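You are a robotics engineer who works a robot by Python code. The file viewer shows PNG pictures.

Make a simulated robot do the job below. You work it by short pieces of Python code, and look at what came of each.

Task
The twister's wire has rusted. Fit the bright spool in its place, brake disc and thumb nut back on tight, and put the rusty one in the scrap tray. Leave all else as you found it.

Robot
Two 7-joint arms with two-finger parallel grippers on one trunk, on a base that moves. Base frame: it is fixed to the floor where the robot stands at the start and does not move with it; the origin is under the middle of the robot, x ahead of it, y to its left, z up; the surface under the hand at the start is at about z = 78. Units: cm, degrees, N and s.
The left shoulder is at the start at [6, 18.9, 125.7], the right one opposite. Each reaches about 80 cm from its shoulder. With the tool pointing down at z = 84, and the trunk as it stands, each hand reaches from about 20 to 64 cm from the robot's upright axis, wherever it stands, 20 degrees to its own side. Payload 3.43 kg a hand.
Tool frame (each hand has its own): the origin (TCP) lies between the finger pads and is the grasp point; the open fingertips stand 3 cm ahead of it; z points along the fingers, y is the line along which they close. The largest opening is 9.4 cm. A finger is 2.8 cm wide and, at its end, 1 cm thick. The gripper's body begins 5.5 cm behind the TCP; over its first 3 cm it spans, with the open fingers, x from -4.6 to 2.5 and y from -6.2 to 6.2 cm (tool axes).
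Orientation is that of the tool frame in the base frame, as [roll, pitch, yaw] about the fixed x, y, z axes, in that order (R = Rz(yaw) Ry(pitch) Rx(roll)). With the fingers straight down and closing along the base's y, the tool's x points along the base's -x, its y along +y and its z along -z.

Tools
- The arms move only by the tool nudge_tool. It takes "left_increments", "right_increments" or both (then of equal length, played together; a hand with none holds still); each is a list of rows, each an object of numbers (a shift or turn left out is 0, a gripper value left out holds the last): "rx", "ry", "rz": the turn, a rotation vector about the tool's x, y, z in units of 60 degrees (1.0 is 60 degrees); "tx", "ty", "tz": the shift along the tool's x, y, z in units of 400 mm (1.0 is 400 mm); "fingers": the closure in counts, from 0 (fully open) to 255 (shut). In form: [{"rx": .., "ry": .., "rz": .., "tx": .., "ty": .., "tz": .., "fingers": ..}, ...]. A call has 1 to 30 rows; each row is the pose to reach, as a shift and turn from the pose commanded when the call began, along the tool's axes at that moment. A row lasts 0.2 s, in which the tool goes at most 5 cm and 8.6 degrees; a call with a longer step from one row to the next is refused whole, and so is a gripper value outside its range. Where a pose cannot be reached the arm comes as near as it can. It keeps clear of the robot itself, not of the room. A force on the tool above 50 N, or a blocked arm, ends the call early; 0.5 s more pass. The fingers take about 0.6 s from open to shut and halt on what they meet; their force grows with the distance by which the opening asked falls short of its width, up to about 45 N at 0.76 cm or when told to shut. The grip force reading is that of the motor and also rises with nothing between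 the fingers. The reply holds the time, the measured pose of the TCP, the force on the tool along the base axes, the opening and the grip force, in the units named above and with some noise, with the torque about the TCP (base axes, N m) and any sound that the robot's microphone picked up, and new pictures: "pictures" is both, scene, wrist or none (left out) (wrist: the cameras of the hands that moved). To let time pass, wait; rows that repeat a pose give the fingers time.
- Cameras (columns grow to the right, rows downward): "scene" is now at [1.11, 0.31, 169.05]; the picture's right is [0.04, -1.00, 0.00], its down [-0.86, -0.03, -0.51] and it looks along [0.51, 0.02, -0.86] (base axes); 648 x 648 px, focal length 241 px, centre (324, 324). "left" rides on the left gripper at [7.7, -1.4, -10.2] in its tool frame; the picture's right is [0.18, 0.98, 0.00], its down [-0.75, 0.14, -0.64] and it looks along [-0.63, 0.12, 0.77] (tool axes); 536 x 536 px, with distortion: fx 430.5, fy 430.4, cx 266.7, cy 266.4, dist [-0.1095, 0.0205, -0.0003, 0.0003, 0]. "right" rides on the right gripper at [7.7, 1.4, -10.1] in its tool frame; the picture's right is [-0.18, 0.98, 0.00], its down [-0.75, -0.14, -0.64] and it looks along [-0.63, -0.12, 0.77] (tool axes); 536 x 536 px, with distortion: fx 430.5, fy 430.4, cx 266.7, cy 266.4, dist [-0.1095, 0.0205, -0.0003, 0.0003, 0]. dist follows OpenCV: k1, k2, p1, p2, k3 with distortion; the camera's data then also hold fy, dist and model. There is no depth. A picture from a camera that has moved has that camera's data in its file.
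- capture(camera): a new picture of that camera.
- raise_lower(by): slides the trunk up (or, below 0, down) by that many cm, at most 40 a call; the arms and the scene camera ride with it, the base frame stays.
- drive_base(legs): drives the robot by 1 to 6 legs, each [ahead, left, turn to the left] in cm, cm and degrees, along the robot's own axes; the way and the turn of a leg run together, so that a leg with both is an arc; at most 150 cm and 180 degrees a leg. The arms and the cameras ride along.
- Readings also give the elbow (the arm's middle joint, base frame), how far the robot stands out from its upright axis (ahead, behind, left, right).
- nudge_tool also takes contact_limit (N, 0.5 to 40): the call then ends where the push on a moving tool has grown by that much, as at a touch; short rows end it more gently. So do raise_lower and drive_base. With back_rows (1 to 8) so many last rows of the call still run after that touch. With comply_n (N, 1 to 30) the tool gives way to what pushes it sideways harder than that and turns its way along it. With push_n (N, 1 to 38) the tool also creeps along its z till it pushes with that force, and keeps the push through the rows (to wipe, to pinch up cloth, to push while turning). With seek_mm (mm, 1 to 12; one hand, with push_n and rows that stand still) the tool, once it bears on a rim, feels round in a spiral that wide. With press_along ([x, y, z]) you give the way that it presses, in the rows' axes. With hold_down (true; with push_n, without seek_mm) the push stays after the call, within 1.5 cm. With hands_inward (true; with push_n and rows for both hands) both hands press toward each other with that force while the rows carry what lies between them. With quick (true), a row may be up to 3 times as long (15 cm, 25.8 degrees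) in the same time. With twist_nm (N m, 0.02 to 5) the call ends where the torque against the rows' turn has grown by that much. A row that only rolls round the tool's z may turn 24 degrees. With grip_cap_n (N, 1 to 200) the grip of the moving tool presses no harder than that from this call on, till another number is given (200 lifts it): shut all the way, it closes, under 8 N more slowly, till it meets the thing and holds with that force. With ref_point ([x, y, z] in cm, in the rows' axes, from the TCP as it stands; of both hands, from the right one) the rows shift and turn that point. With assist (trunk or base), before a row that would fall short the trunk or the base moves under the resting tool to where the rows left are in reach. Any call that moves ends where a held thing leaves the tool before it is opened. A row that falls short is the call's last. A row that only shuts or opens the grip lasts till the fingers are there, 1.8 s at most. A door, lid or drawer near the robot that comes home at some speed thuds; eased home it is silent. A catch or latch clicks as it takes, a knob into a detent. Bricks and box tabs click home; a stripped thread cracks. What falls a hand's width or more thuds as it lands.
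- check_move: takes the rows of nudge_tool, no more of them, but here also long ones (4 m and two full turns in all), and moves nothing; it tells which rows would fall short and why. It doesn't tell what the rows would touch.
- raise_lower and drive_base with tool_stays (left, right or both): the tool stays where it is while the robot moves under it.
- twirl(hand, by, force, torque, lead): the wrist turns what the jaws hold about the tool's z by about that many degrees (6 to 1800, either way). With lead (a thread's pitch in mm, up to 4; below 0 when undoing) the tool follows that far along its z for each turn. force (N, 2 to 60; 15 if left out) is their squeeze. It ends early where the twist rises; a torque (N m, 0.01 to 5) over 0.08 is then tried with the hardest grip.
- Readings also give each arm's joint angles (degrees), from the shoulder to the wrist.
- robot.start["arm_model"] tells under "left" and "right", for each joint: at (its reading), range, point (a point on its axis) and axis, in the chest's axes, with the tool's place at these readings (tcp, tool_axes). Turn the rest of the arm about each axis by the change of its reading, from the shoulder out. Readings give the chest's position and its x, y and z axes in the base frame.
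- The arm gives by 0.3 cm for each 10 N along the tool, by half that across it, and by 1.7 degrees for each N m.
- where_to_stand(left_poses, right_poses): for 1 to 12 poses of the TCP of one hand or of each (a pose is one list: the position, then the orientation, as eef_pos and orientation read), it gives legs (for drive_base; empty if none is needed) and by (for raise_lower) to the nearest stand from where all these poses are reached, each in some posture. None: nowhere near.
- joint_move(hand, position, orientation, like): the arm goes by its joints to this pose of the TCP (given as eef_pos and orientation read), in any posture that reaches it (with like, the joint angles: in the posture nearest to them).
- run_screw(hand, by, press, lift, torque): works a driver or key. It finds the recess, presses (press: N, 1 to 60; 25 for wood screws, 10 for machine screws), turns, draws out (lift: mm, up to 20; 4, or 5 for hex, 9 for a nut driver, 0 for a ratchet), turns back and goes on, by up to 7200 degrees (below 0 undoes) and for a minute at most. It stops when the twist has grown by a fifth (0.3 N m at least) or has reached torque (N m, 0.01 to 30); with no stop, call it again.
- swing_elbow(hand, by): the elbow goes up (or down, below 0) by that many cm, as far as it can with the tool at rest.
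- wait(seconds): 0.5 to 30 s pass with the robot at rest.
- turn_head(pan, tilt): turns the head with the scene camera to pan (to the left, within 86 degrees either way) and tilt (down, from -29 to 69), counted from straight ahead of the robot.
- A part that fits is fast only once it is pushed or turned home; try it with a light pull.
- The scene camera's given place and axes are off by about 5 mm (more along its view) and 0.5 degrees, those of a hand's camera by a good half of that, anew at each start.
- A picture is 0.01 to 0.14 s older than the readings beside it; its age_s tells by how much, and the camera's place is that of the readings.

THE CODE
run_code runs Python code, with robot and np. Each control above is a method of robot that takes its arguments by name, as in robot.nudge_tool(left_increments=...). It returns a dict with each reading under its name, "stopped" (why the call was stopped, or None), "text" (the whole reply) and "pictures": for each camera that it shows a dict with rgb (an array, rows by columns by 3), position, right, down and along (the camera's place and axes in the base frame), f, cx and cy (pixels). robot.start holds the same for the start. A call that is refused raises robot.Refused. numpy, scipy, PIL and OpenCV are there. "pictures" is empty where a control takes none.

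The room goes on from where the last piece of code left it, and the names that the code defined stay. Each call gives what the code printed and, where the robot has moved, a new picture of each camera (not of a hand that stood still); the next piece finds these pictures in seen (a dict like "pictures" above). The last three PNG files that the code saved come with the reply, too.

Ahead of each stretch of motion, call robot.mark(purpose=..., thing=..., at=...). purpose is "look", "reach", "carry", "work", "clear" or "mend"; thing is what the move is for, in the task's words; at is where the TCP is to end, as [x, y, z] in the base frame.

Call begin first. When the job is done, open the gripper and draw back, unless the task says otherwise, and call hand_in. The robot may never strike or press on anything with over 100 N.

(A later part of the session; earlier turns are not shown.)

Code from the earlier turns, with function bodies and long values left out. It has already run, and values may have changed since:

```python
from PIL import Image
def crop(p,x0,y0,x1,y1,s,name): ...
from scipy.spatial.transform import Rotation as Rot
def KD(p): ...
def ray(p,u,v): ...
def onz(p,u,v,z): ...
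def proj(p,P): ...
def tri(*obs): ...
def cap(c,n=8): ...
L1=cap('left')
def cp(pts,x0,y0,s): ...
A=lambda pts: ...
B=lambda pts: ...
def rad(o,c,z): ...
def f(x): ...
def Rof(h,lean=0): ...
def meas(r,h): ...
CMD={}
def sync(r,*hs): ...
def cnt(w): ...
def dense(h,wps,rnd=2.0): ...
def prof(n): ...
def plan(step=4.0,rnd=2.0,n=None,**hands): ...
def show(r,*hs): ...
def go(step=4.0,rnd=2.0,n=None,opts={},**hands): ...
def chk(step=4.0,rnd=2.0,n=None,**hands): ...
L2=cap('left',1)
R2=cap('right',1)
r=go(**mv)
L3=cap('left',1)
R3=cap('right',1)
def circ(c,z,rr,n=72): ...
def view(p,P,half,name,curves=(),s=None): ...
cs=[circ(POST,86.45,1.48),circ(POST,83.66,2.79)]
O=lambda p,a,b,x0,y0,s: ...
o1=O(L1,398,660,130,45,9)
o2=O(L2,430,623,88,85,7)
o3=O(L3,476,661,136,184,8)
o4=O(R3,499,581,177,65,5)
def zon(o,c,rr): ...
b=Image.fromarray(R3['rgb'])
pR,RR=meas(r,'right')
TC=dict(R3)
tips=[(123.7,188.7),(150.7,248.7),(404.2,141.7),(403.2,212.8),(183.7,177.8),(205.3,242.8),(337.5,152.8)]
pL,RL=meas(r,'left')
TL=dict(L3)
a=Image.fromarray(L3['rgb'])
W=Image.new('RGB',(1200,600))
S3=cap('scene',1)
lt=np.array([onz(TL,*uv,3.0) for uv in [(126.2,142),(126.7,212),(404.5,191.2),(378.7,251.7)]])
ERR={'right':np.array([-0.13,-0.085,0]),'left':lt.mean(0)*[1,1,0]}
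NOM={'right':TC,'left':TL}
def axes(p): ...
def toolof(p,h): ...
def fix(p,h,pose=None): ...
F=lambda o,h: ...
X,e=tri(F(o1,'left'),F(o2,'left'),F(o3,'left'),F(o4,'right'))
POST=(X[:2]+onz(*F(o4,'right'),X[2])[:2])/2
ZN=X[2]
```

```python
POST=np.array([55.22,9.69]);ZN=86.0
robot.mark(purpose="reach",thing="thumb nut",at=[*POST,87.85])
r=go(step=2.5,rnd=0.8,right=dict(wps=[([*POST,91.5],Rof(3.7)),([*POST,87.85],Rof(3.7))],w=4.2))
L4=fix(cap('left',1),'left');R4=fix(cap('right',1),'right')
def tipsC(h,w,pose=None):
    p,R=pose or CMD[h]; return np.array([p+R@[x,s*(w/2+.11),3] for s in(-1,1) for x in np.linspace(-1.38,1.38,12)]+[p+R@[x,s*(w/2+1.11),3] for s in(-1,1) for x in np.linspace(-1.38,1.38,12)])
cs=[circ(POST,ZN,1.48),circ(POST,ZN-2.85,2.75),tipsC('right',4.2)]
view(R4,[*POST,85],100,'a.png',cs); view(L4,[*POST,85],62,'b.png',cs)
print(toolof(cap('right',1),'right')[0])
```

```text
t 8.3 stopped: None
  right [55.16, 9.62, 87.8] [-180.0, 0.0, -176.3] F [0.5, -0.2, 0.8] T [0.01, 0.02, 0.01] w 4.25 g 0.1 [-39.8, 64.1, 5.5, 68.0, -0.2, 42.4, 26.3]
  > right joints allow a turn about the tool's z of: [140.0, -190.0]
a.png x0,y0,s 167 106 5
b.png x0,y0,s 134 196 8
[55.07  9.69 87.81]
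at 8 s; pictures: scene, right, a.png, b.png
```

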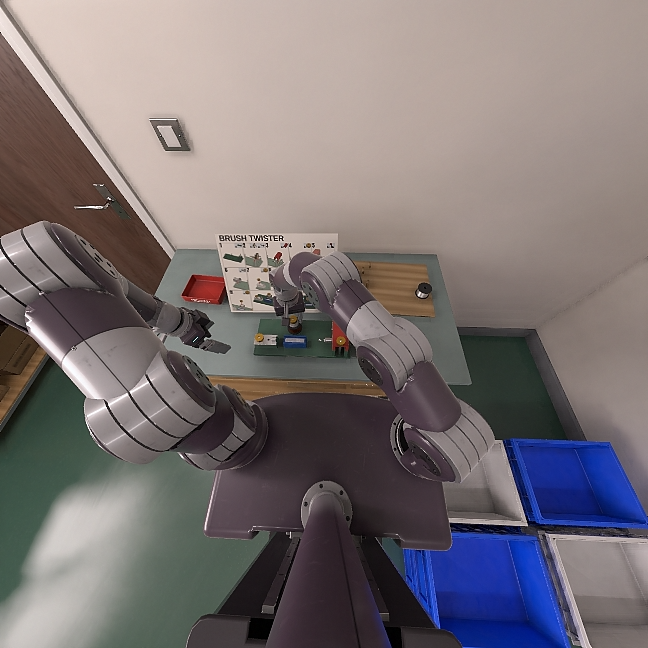

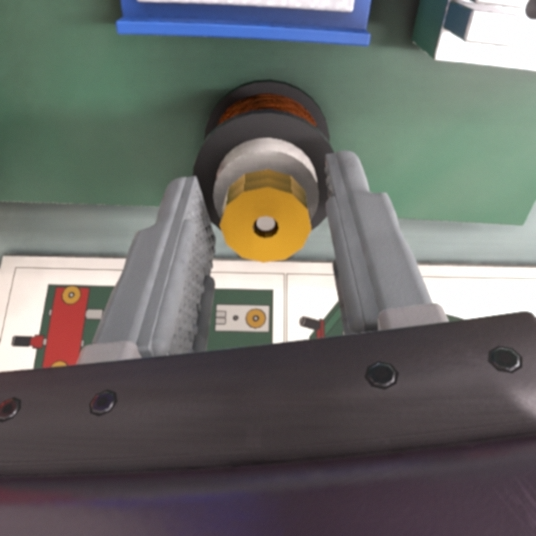

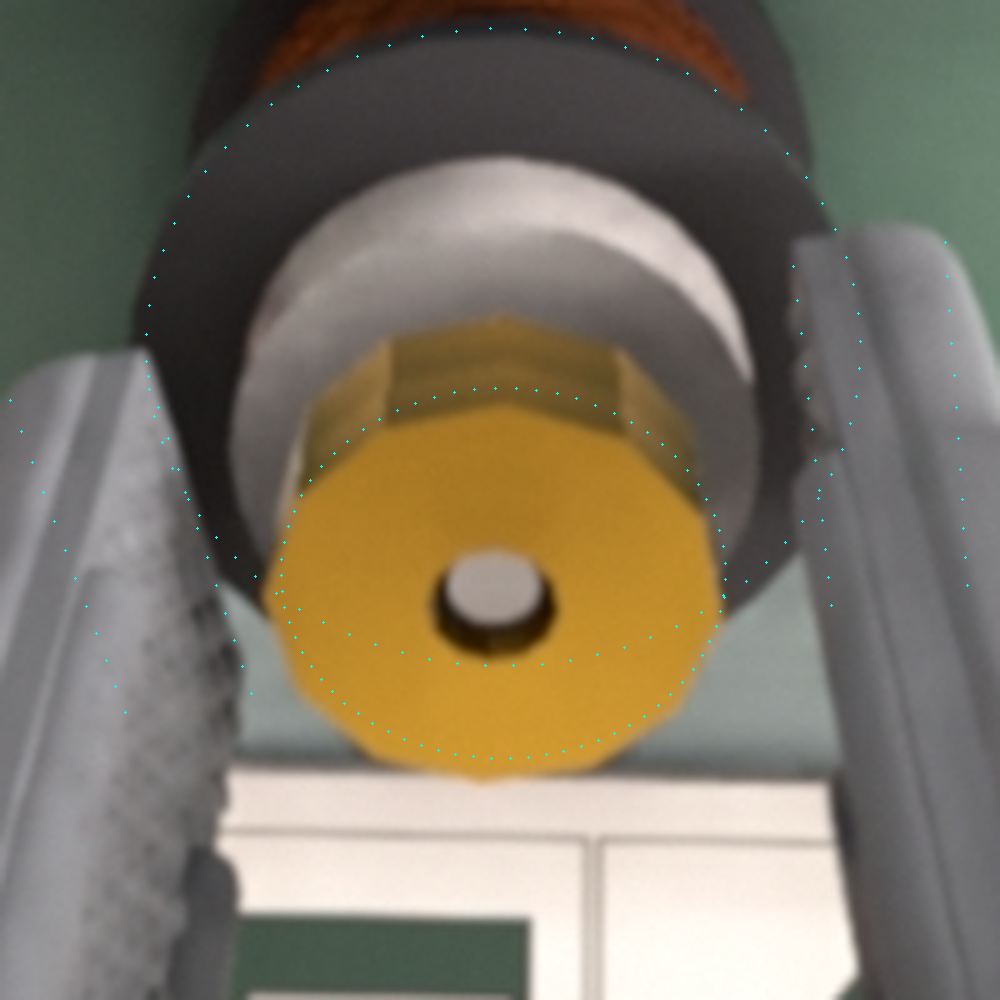

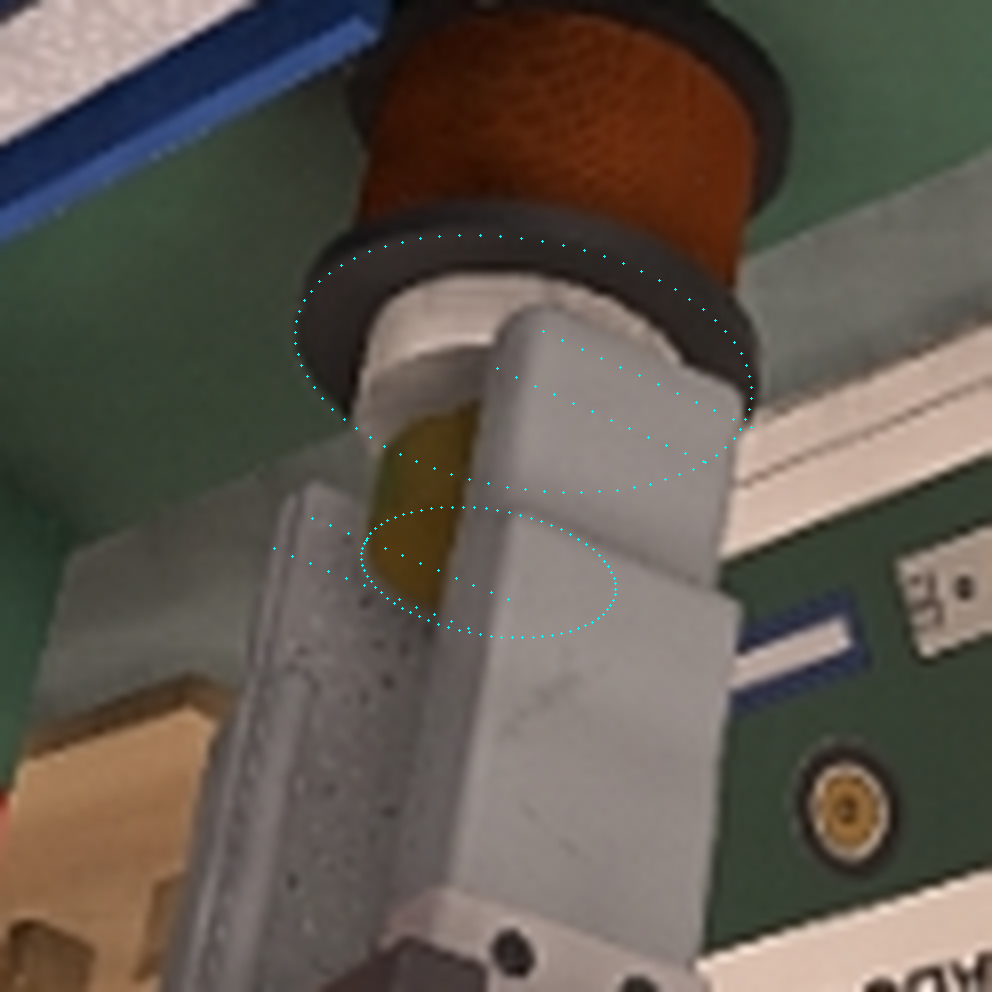

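```python
I3=(np.zeros(3),np.eye(3))
TCf=fix(TC,'right',I3);TLf=fix(TL,'left',I3)
vs=[(503,405),(622,437),(706,515),(724,620),(682,712),(592,765),(485,783),(380,755),(297,690),(263,595),(296,498),(385,430)]
for z in (1.3,1.5,1.7,1.9):
    Q=np.array([onz(*O(TCf,a,b,167,106,5),z) for a,b in vs]); c=Q.mean(0); print(z,c,np.linalg.norm(Q-c,axis=1).mean(),onz(*O(TCf,493,604,167,106,5),z))
print(np.degrees(np.arctan2(*(Q-c)[:,1::-1].T))%30)
print(tri(F(o4,'right'),O(R4,493,604,167,106,5)))
# stud top
for z in (1.5,1.7,1.9,2.1): print(z,onz(*O(TCf,494,588,167,106,5),z),np.linalg.norm(onz(*O(TCf,445,588,167,106,5),z)-onz(*O(TCf,543,588,167,106,5),z)))
print('hole',np.linalg.norm(onz(*O(TCf,430,604,167,106,5),1.5)-onz(*O(TCf,557,606,167,106,5),1.5)))
```

```text
1.3 [ 0.03 -0.02  1.3 ] 1.4760056326626252 [ 0.05 -0.03  1.3 ]
1.5 [-0.1  -0.05  1.5 ] 1.5017873904383912 [-0.08 -0.06  1.5 ]
1.7 [-0.24 -0.08  1.7 ] 1.5275691482141573 [-0.22 -0.08  1.7 ]
1.9 [-0.37 -0.1   1.9 ] 1.553350905989924 [-0.35 -0.11  1.9 ]
[12.67 12.47 12.92 14.64 14.9  13.79 13.32 13.26 13.64 14.16 14.2  13.56]
(array([54.8 ,  9.71, 86.84]), [0.03, 0.03])
1.5 [ 0.04 -0.03  1.5 ] 0.6374520570646387
1.7 [-0.09 -0.05  1.7 ] 0.6483954400185381
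1.9 [-0.22 -0.08  1.9 ] 0.6593388229724373
2.1 [-0.36 -0.1   2.1 ] 0.6702822059263365
hole 0.8311637289309995
at 8 s; pictures: none, as the robot has not moved
```

```python
robot.mark(purpose="work",thing="thumb nut",at=[55.2,9.7,88.1])
r=robot.twirl(hand="right",by=-720,force=20,torque=0.8,lead=-1.25); show(r,'right')
L5=fix(cap('left',1),'left');R5=fix(cap('right',1),'right')
crop(R5,167,106,367,306,5,'a.png'); view(L5,[*POST,85],62,'b.png')
```

```text
t 34.4 stopped: None
  right [55.42, 9.6, 88.21] [179.9, -0.8, 4.3] F [0.7, 0.2, 0.5] T [0.04, 0.01, -0.02] w 4.46 g 0.2 [-39.8, 58.6, 16.4, 60.8, -0.7, 43.3, -154.0]
  > fingers rolled: -720.0
  > strokes: 5
b.png x0,y0,s 134 196 8
at 34 s; pictures: scene, right, a.png, b.png
```

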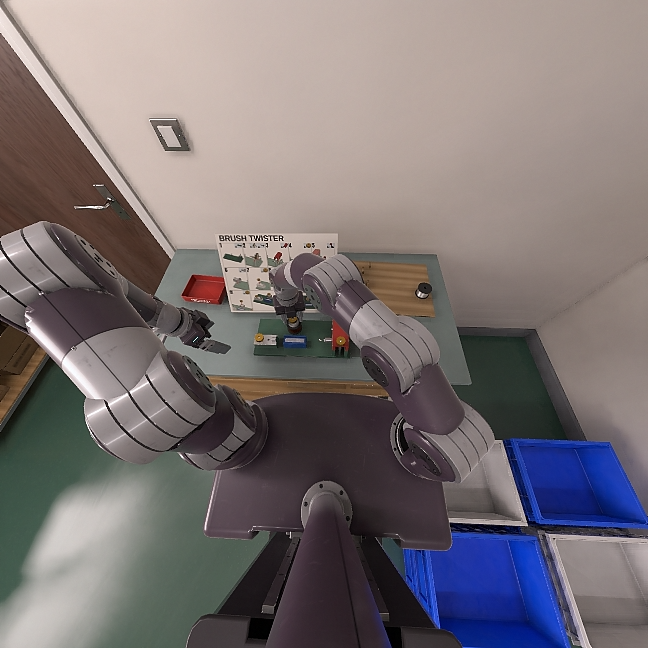

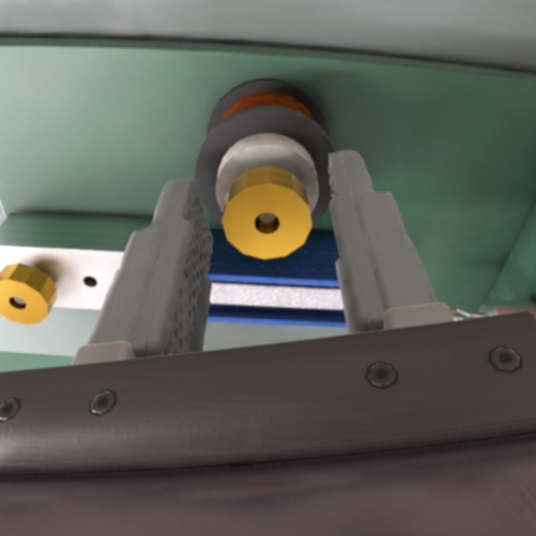

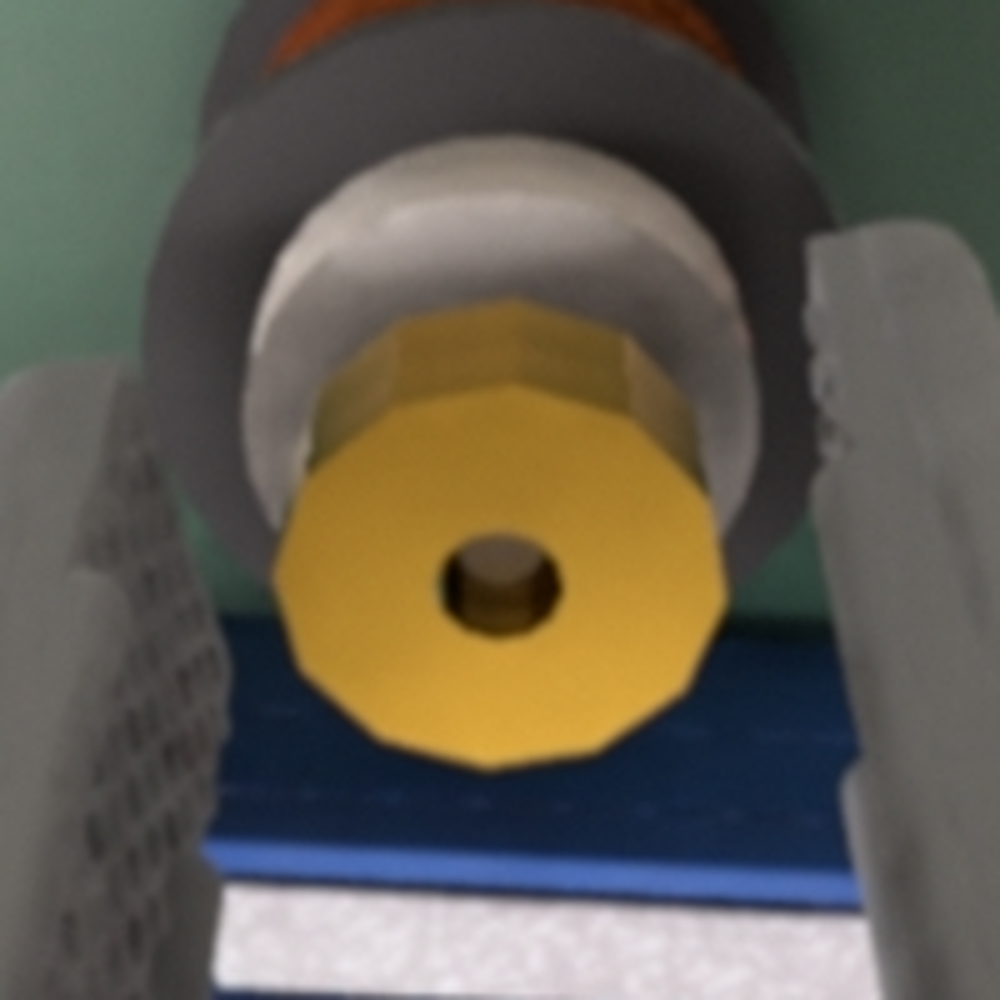

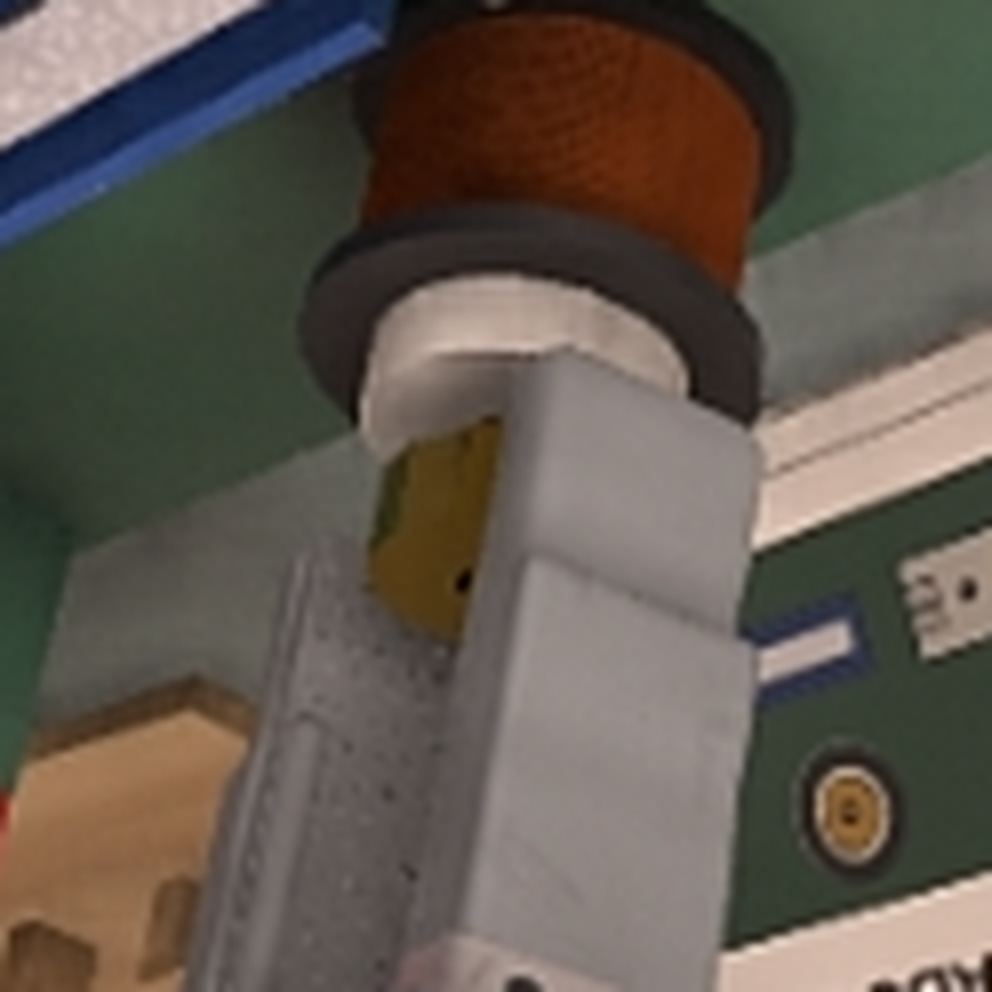

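```python
for z in (86.0,86.2,86.4,86.6): print(z,onz(*O(R4,493,604,167,106,5),z),onz(*O(R5,500,585,167,106,5),z+.25))
print(toolof(cap('right',1),'right')[0])
robot.mark(purpose="work",thing="thumb nut",at=[55.2,9.7,88.8])
r=robot.twirl(hand="right",by=-1800,force=15,lead=-1.25); show(r,'right')
L6=fix(cap('left',1),'left');R6=fix(cap('right',1),'right')
crop(R6,167,106,367,306,5,'a.png'); view(L6,[*POST,85],62,'b.png')
print(toolof(cap('right',1),'right')[0])
```

```text
86.0 [55.36  9.6  86.  ] [55.1   9.54 86.25]
86.2 [55.23  9.62 86.2 ] [55.23  9.53 86.45]
86.4 [55.09  9.64 86.4 ] [55.35  9.51 86.65]
86.6 [54.95  9.66 86.6 ] [55.48  9.5  86.85]
[55.39  9.52 88.33]
t 73.2 stopped: it has come off its thread and is still held
  right [55.39, 9.61, 89.0] [-179.9, -0.2, -5.0] F [0.3, 1.1, 0.3] T [0.0, 0.02, -0.02] w 2.87 g 13.8 [-39.7, 56.4, 19.5, 58.5, 0.1, 45.2, -145.3]
  > fingers rolled: -890.0
  > strokes: 6
  > stopped: it has come off its thread and is still held
b.png x0,y0,s 134 196 8
[55.29  9.51 88.95]
at 73 s; pictures: scene, right, a.png, b.png
```

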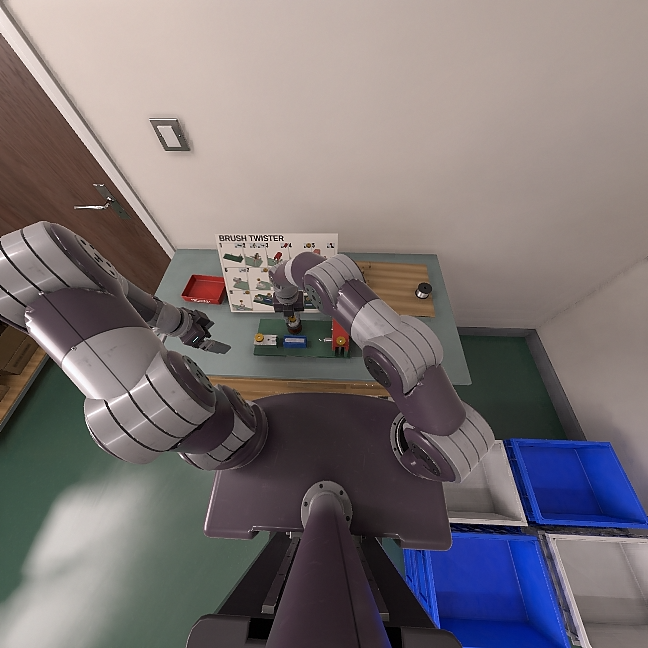

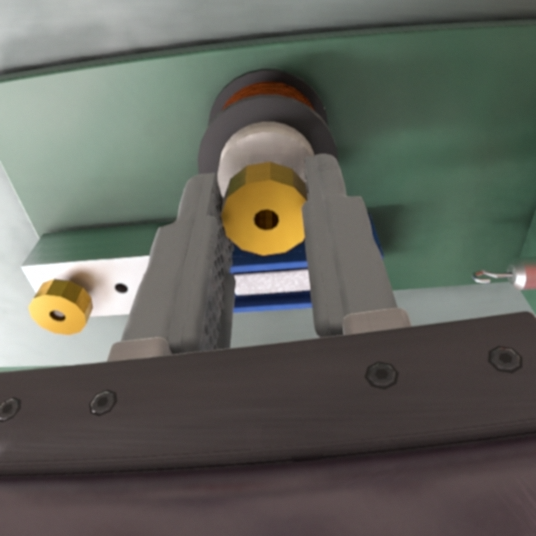

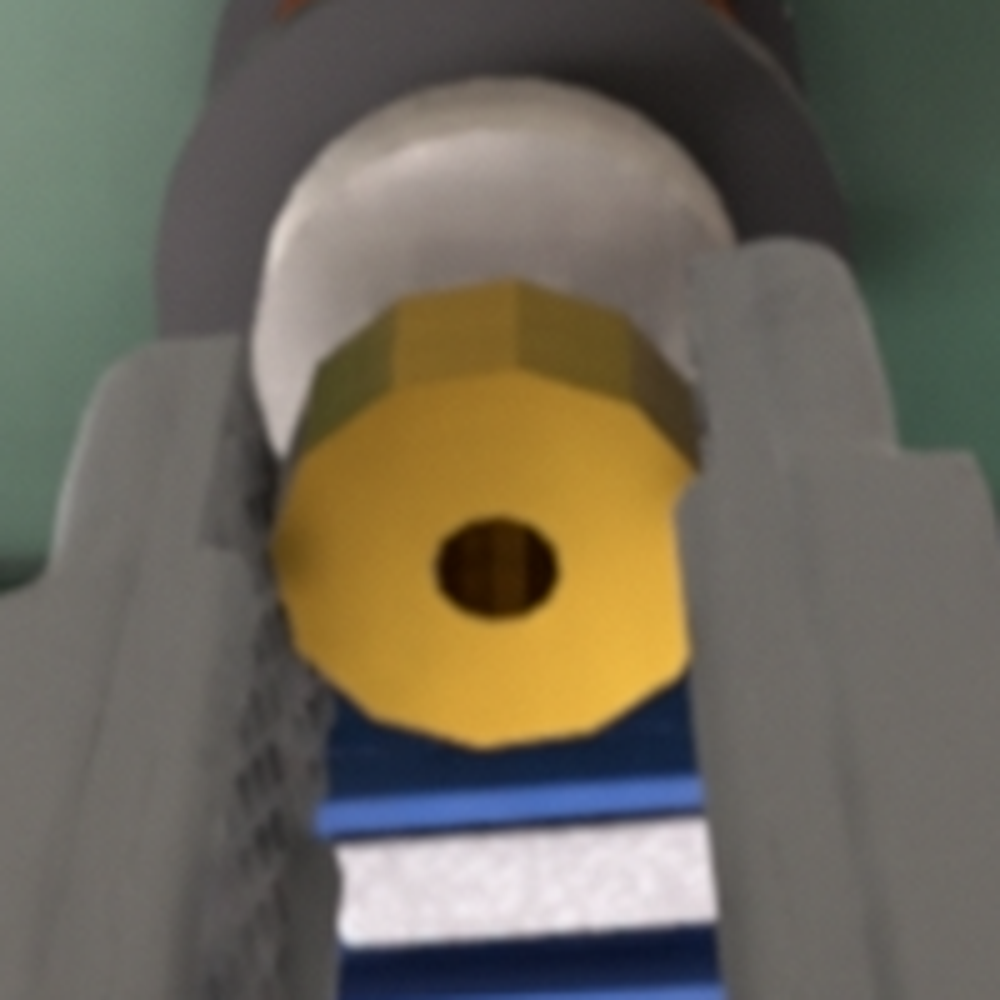

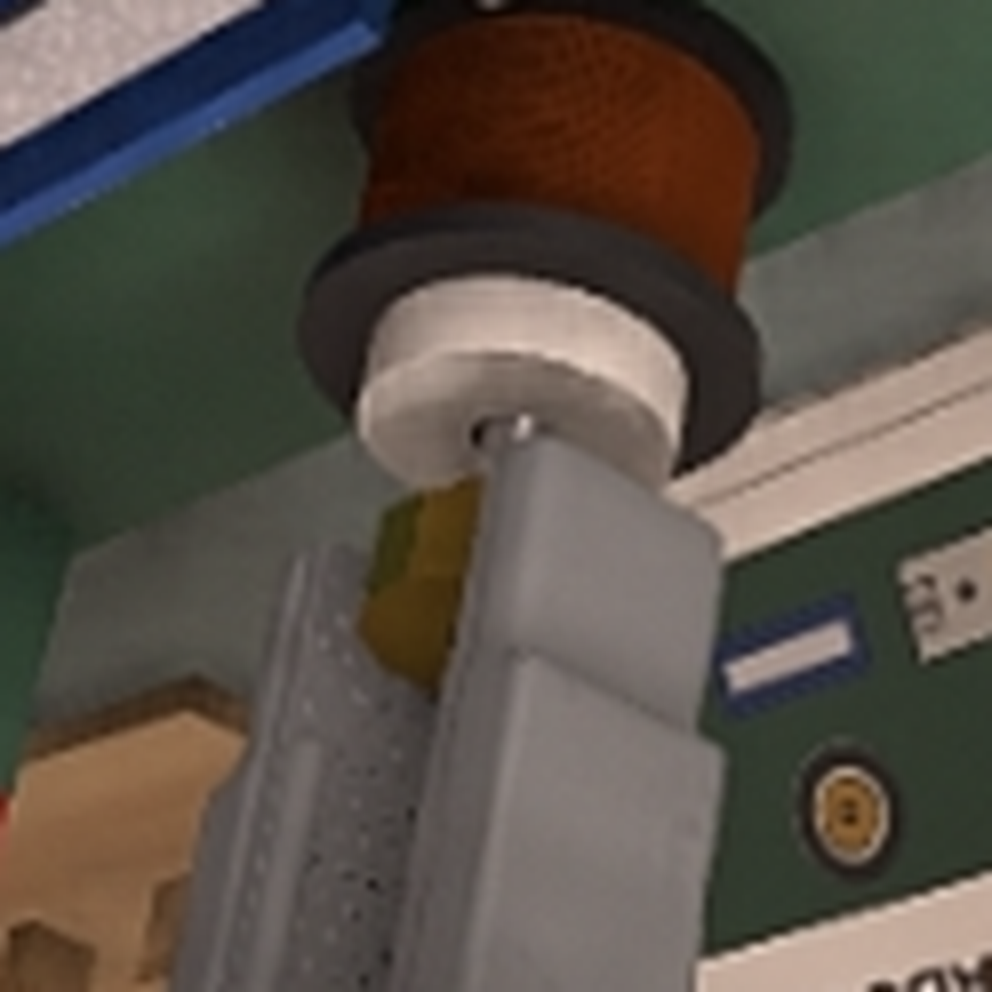

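```python
POST=np.array([55.25,9.58]);ZN=86.2
def sync2(r,h):
    p,R=meas(r,h); p2,R2_=toolof(cap(h,1),h)
    CMD[h]=((p+p2)/2,Rot.from_matrix([R,R2_]).mean().as_matrix()); return CMD[h][0]
sync2(r,'right')
p0,Rc=CMD['right']
NUTP=np.array([41.2,13.0]);DISCP=np.array([40.0,6.5])
mv=dict(right=dict(wps=[(p0+[0,0,3.2],Rc),([46,11.8,91],Rof(60)),([*NUTP,86.5],Rof(3.7)),([*NUTP,82.4],Rof(3.7))]))
t=chk(step=4.6,rnd=0.7,**mv)
assert 'every row' in t
robot.mark(purpose="carry",thing="thumb nut",at=[*NUTP,81.5])
r=go(step=4.6,rnd=0.7,**mv)
def down(h,d,stepc=0.1,lim=3.0,**opts):
    p,R=CMD[h]; n=int(np.ceil(d/stepc))
    rows=[dict(zip(('tx','ty','tz'),map(float,R.T@np.array([0,0,-d*(i+1)/n])/40))) for i in range(n)]
    r=robot.nudge_tool(**{h+'_increments':rows},contact_limit=lim,**opts); show(r,h)
    if r['stopped']: print('  at',sync2(r,h))
    else: CMD[h]=(p-[0,0,d],R)
    return r
if not r['stopped']:
    r=down('right',1.8,0.12)
    R7=fix(cap('right',1),'right'); crop(R7,167,106,367,306,5,'a.png')
```

```text
25 rows: every row is in reach
t 78.5 stopped: None
  right [41.04, 13.22, 82.3] [179.9, -0.1, -176.2] F [-0.7, 0.4, -0.4] T [-0.02, 0.0, -0.01] w 2.83 g 42.8 [-53.5, 47.6, 33.7, 75.2, 0.5, 23.4, 39.3]
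  > right joints allow a turn about the tool's z of: [130.0, -210.0]
t 81.2 stopped: stopped in row 11 (right hand): the force on the tool changed by as much as was asked; the commanded pose now lies on the row's line, as far along as the tool got
  right [41.07, 13.05, 81.43] [180.0, -0.1, -176.1] F [-0.4, 0.5, -1.1] T [-0.01, 0.02, 0.02] w 2.83 g 43.0 [-53.4, 49.1, 33.8, 74.2, 0.5, 22.7, 39.0]
  > right joints allow a turn about the tool's z of: [130.0, -210.0]
  > stopped in row 11 (right hand): the force on the tool changed by as much as was asked; the commanded pose now lies on the row's line, as far along as the tool got
  at [41.   13.07 81.5 ]
at 81 s; pictures: scene, right, a.png
```

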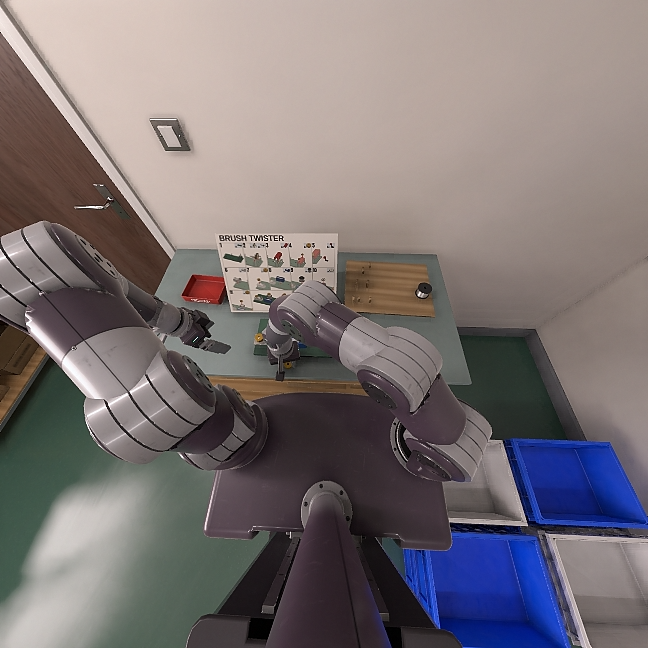

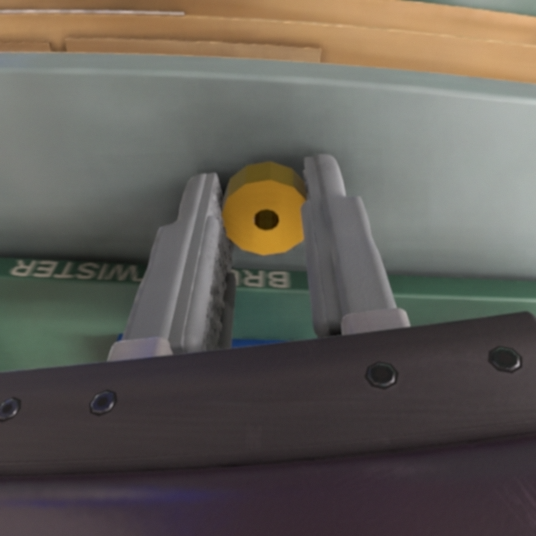

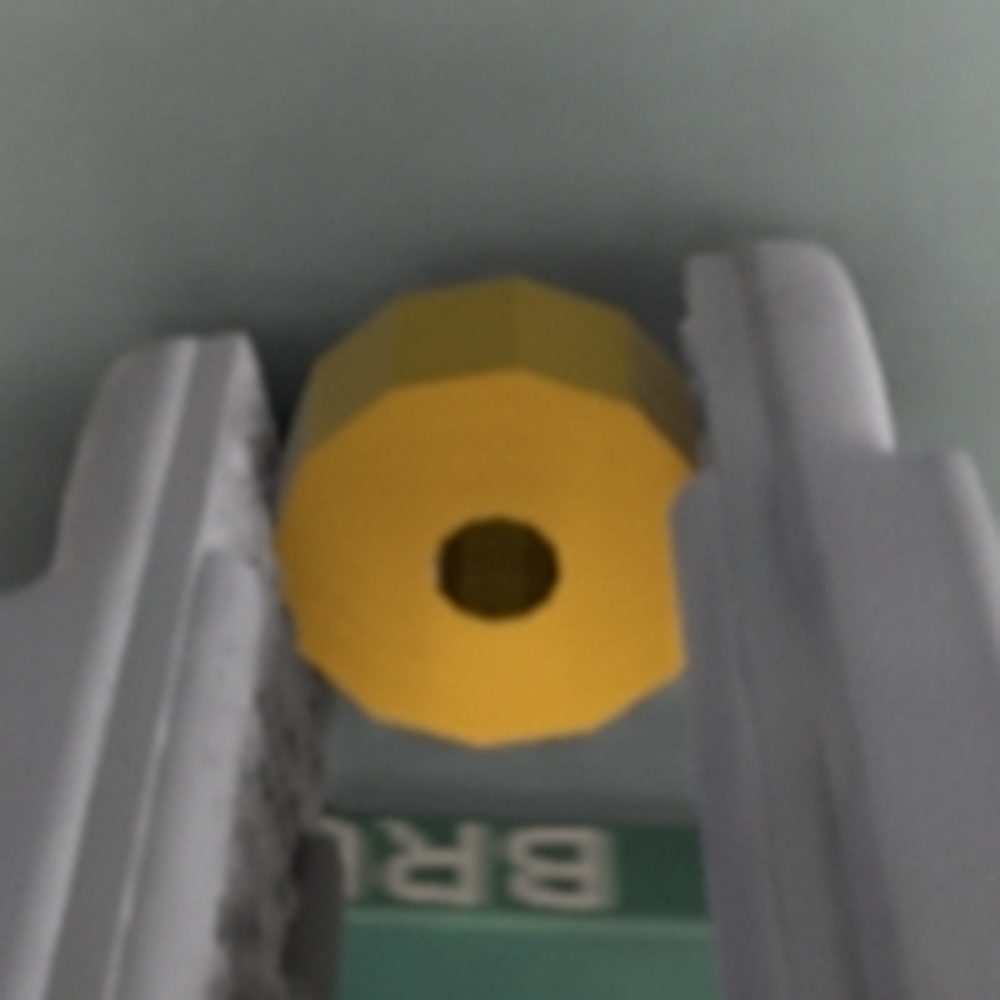

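```python
NUTG=CMD['right'][0].copy()
def grip(h,w,**opts):
    r=robot.nudge_tool(**{h+'_increments':[{'fingers':cnt(w)}]},**opts); show(r,h); return r
robot.mark(purpose="clear",thing="thumb nut",at=[*NUTG[:2],88])
r=grip('right',5.2)
R8=fix(cap('right',1),'right'); crop(R8,167,106,367,306,5,'c.png')
robot.mark(purpose="reach",thing="brake disc",at=[*POST,86.6])
r=go(step=3.5,rnd=1.2,right=dict(wps=[([*NUTG[:2],88.5],Rof(3.7)),([52,10.3,92],Rof(3.7)),([*POST,91],Rof(3.7)),([*POST,86.6],Rof(3.7))]))
L9=fix(cap('left',1),'left');R9=fix(cap('right',1),'right')
cs=[circ(POST,84.4,1.85),circ(POST,83.35,2.75)]
view(R9,[*POST,84],100,'a.png',cs); view(L9,[*POST,85],62,'b.png')
print(toolof(cap('right',1),'right')[0])
```

```text
t 81.7 stopped: None
  right [41.05, 13.04, 81.45] [180.0, -0.2, -176.1] F [0.0, 0.7, 0.6] T [0.01, 0.0, -0.01] w 5.2 g 0.0 [-53.4, 49.1, 33.8, 74.3, 0.5, 22.8, 39.0]
  > right joints allow a turn about the tool's z of: [130.0, -210.0]
t 84.4 stopped: None
  right [55.25, 9.59, 86.46] [-180.0, 0.2, -176.6] F [-1.6, -0.8, 0.8] T [0.05, 0.04, 0.03] w 5.2 g 0.0 [-39.7, 59.4, 20.2, 56.8, -0.2, 43.2, 26.4]
  > right joints allow a turn about the tool's z of: [140.0, -190.0]
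a.png x0,y0,s 167 109 5
b.png x0,y0,s 134 197 8
[55.16  9.54 86.52]
at 84 s; pictures: scene, right, c.png, a.png, b.png
```

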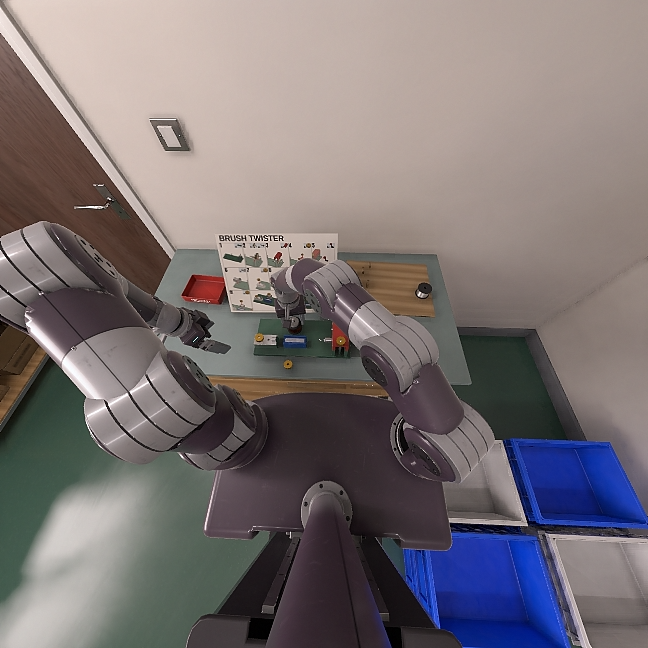

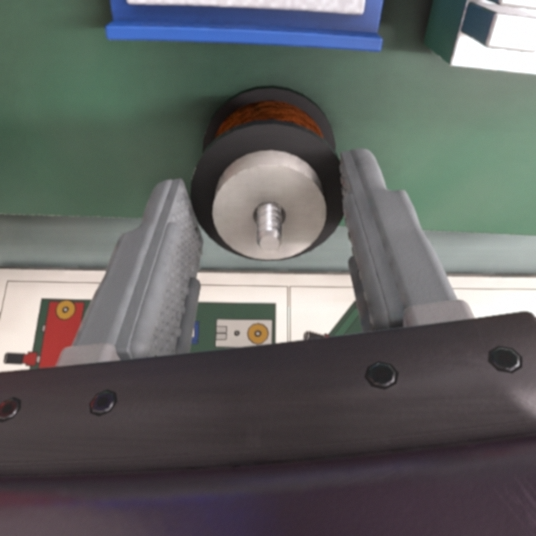

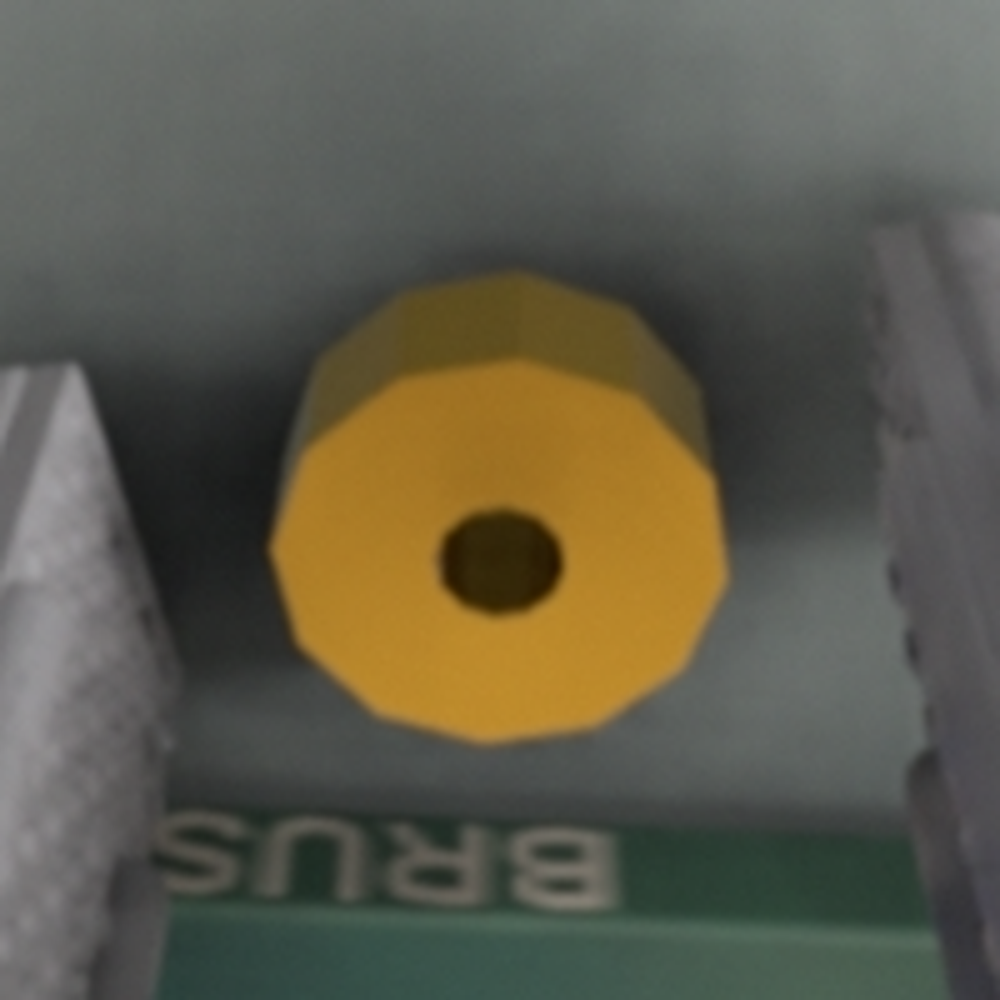

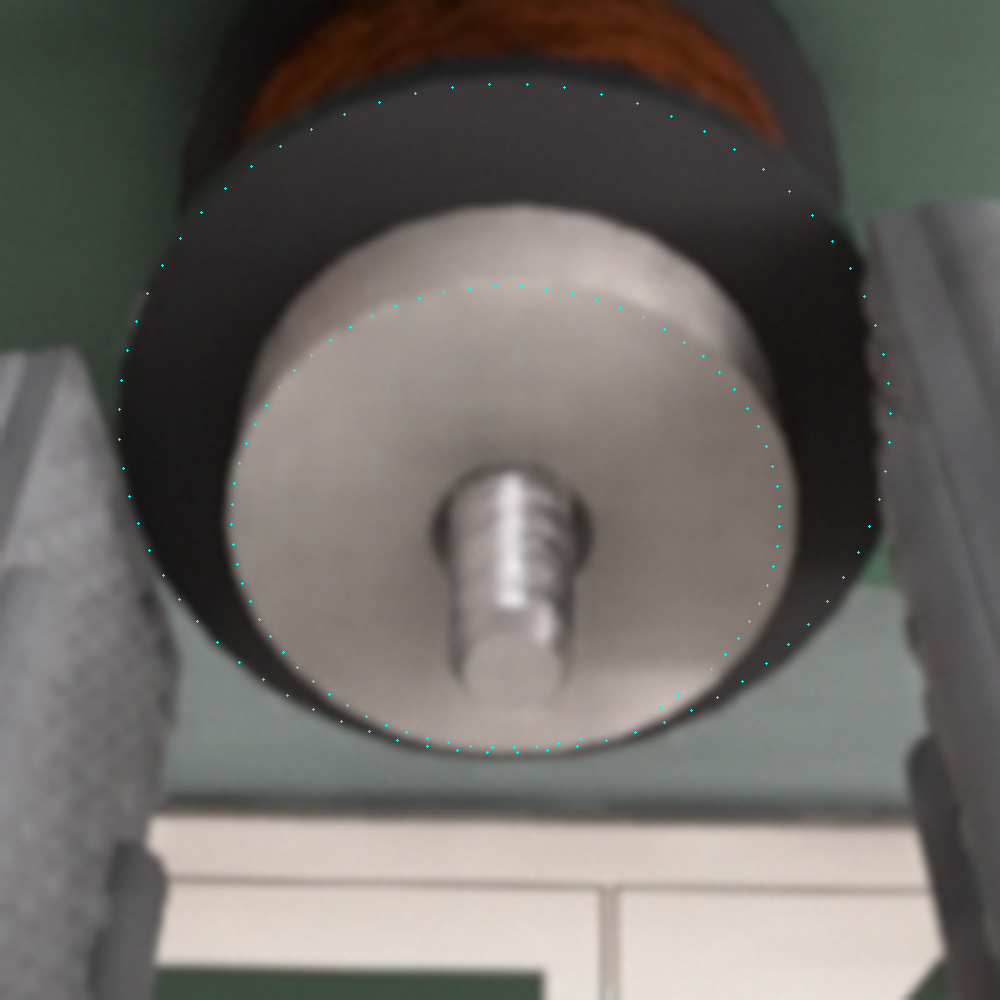

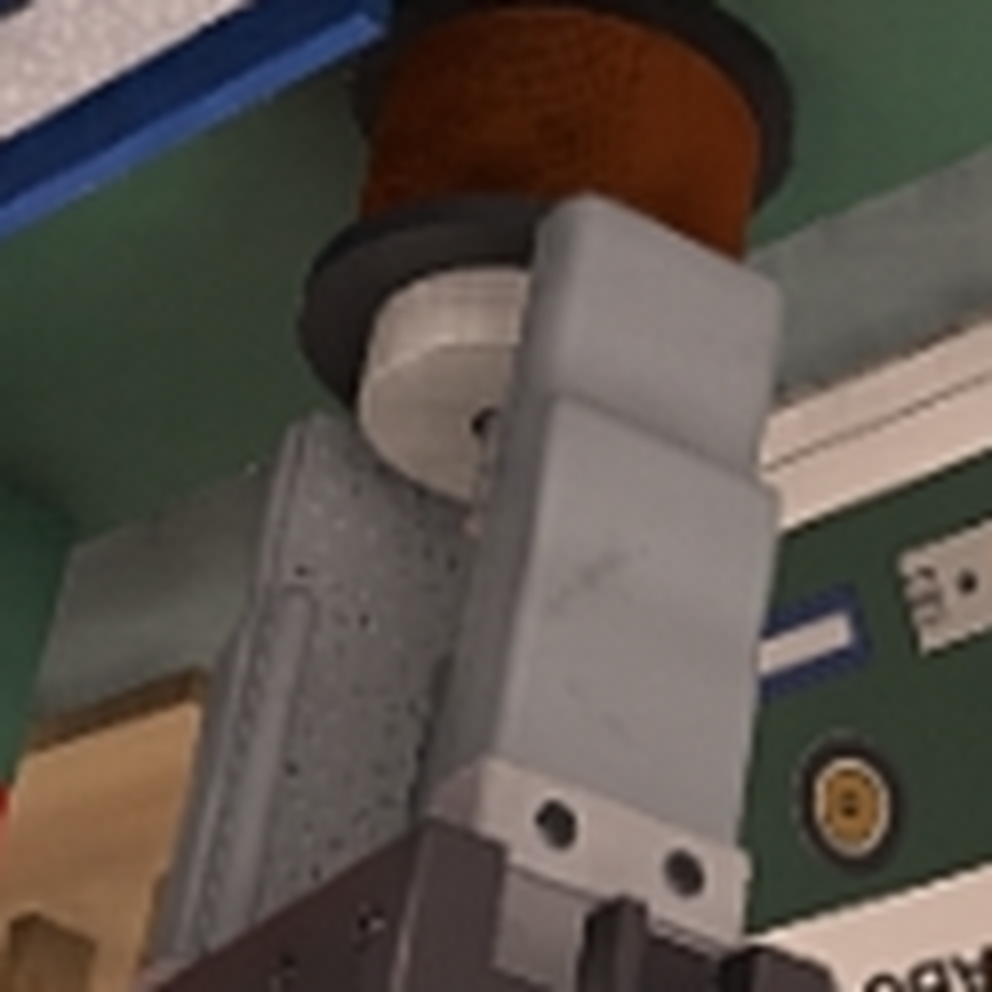

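```python
robot.mark(purpose="reach",thing="brake disc",at=[*POST,86.6])
r=grip('right',0,grip_cap_n=25)
R10=cap('right',1); crop(R10,167,106,367,306,5,'a.png'); DISC_ON=(meas(r,'right')[0]+toolof(R10,'right')[0])/2; print(DISC_ON)
assert 3.4<r['right_gripper_width']<4.0
robot.mark(purpose="carry",thing="brake disc",at=[*DISCP,81.3])
r=go(step=3.0,rnd=0.9,right=dict(wps=[([*POST,91.5],Rof(3.7)),([50,8.5,91.5],Rof(3.7)),([*DISCP,87.5],Rof(3.7)),([*DISCP,82.0],Rof(3.7))]))
if not r['stopped']:
    r=down('right',1.3,0.12)
    crop(cap('right',1),167,106,367,306,5,'b.png')
L11=fix(cap('left',1),'left');view(L11,[*POST,84],62,'c.png')
```

```text
t 85.3 stopped: None
  right [55.26, 9.62, 86.48] [-179.9, 0.1, -176.6] F [0.4, 1.5, -0.7] T [0.03, -0.02, 0.0] w 3.61 g 17.0 [-39.7, 59.5, 20.1, 56.6, -0.1, 43.6, 26.3]
  > right joints allow a turn about the tool's z of: [140.0, -190.0]
[55.25  9.65 86.5 ]
t 88.0 stopped: None
  right [40.08, 6.6, 81.75] [-179.9, 0.0, -176.6] F [0.7, -0.2, 0.5] T [-0.04, -0.01, -0.01] w 3.6 g 22.5 [-47.3, 41.4, 40.1, 83.7, -0.3, 14.7, 34.2]
  > right joints allow a turn about the tool's z of: [130.0, -200.0]
t 90.5 stopped: stopped in row 10 (right hand): the force on the tool changed by as much as was asked; the commanded pose now lies on the row's line, as far along as the tool got
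  right [40.02, 6.64, 81.04] [-179.9, 0.1, -176.6] F [0.1, 0.0, 1.1] T [-0.02, 0.04, 0.04] w 3.6 g 22.0 [-47.3, 42.5, 40.3, 83.0, -0.4, 14.0, 34.2]
  > right joints allow a turn about the tool's z of: [130.0, -200.0]
  > stopped in row 10 (right hand): the force on the tool changed by as much as was asked; the commanded pose now lies on the row's line, as far along as the tool got
  at [39.95  6.59 81.1 ]
c.png x0,y0,s 135 188 8
at 91 s; pictures: scene, right, a.png, b.png, c.png
```

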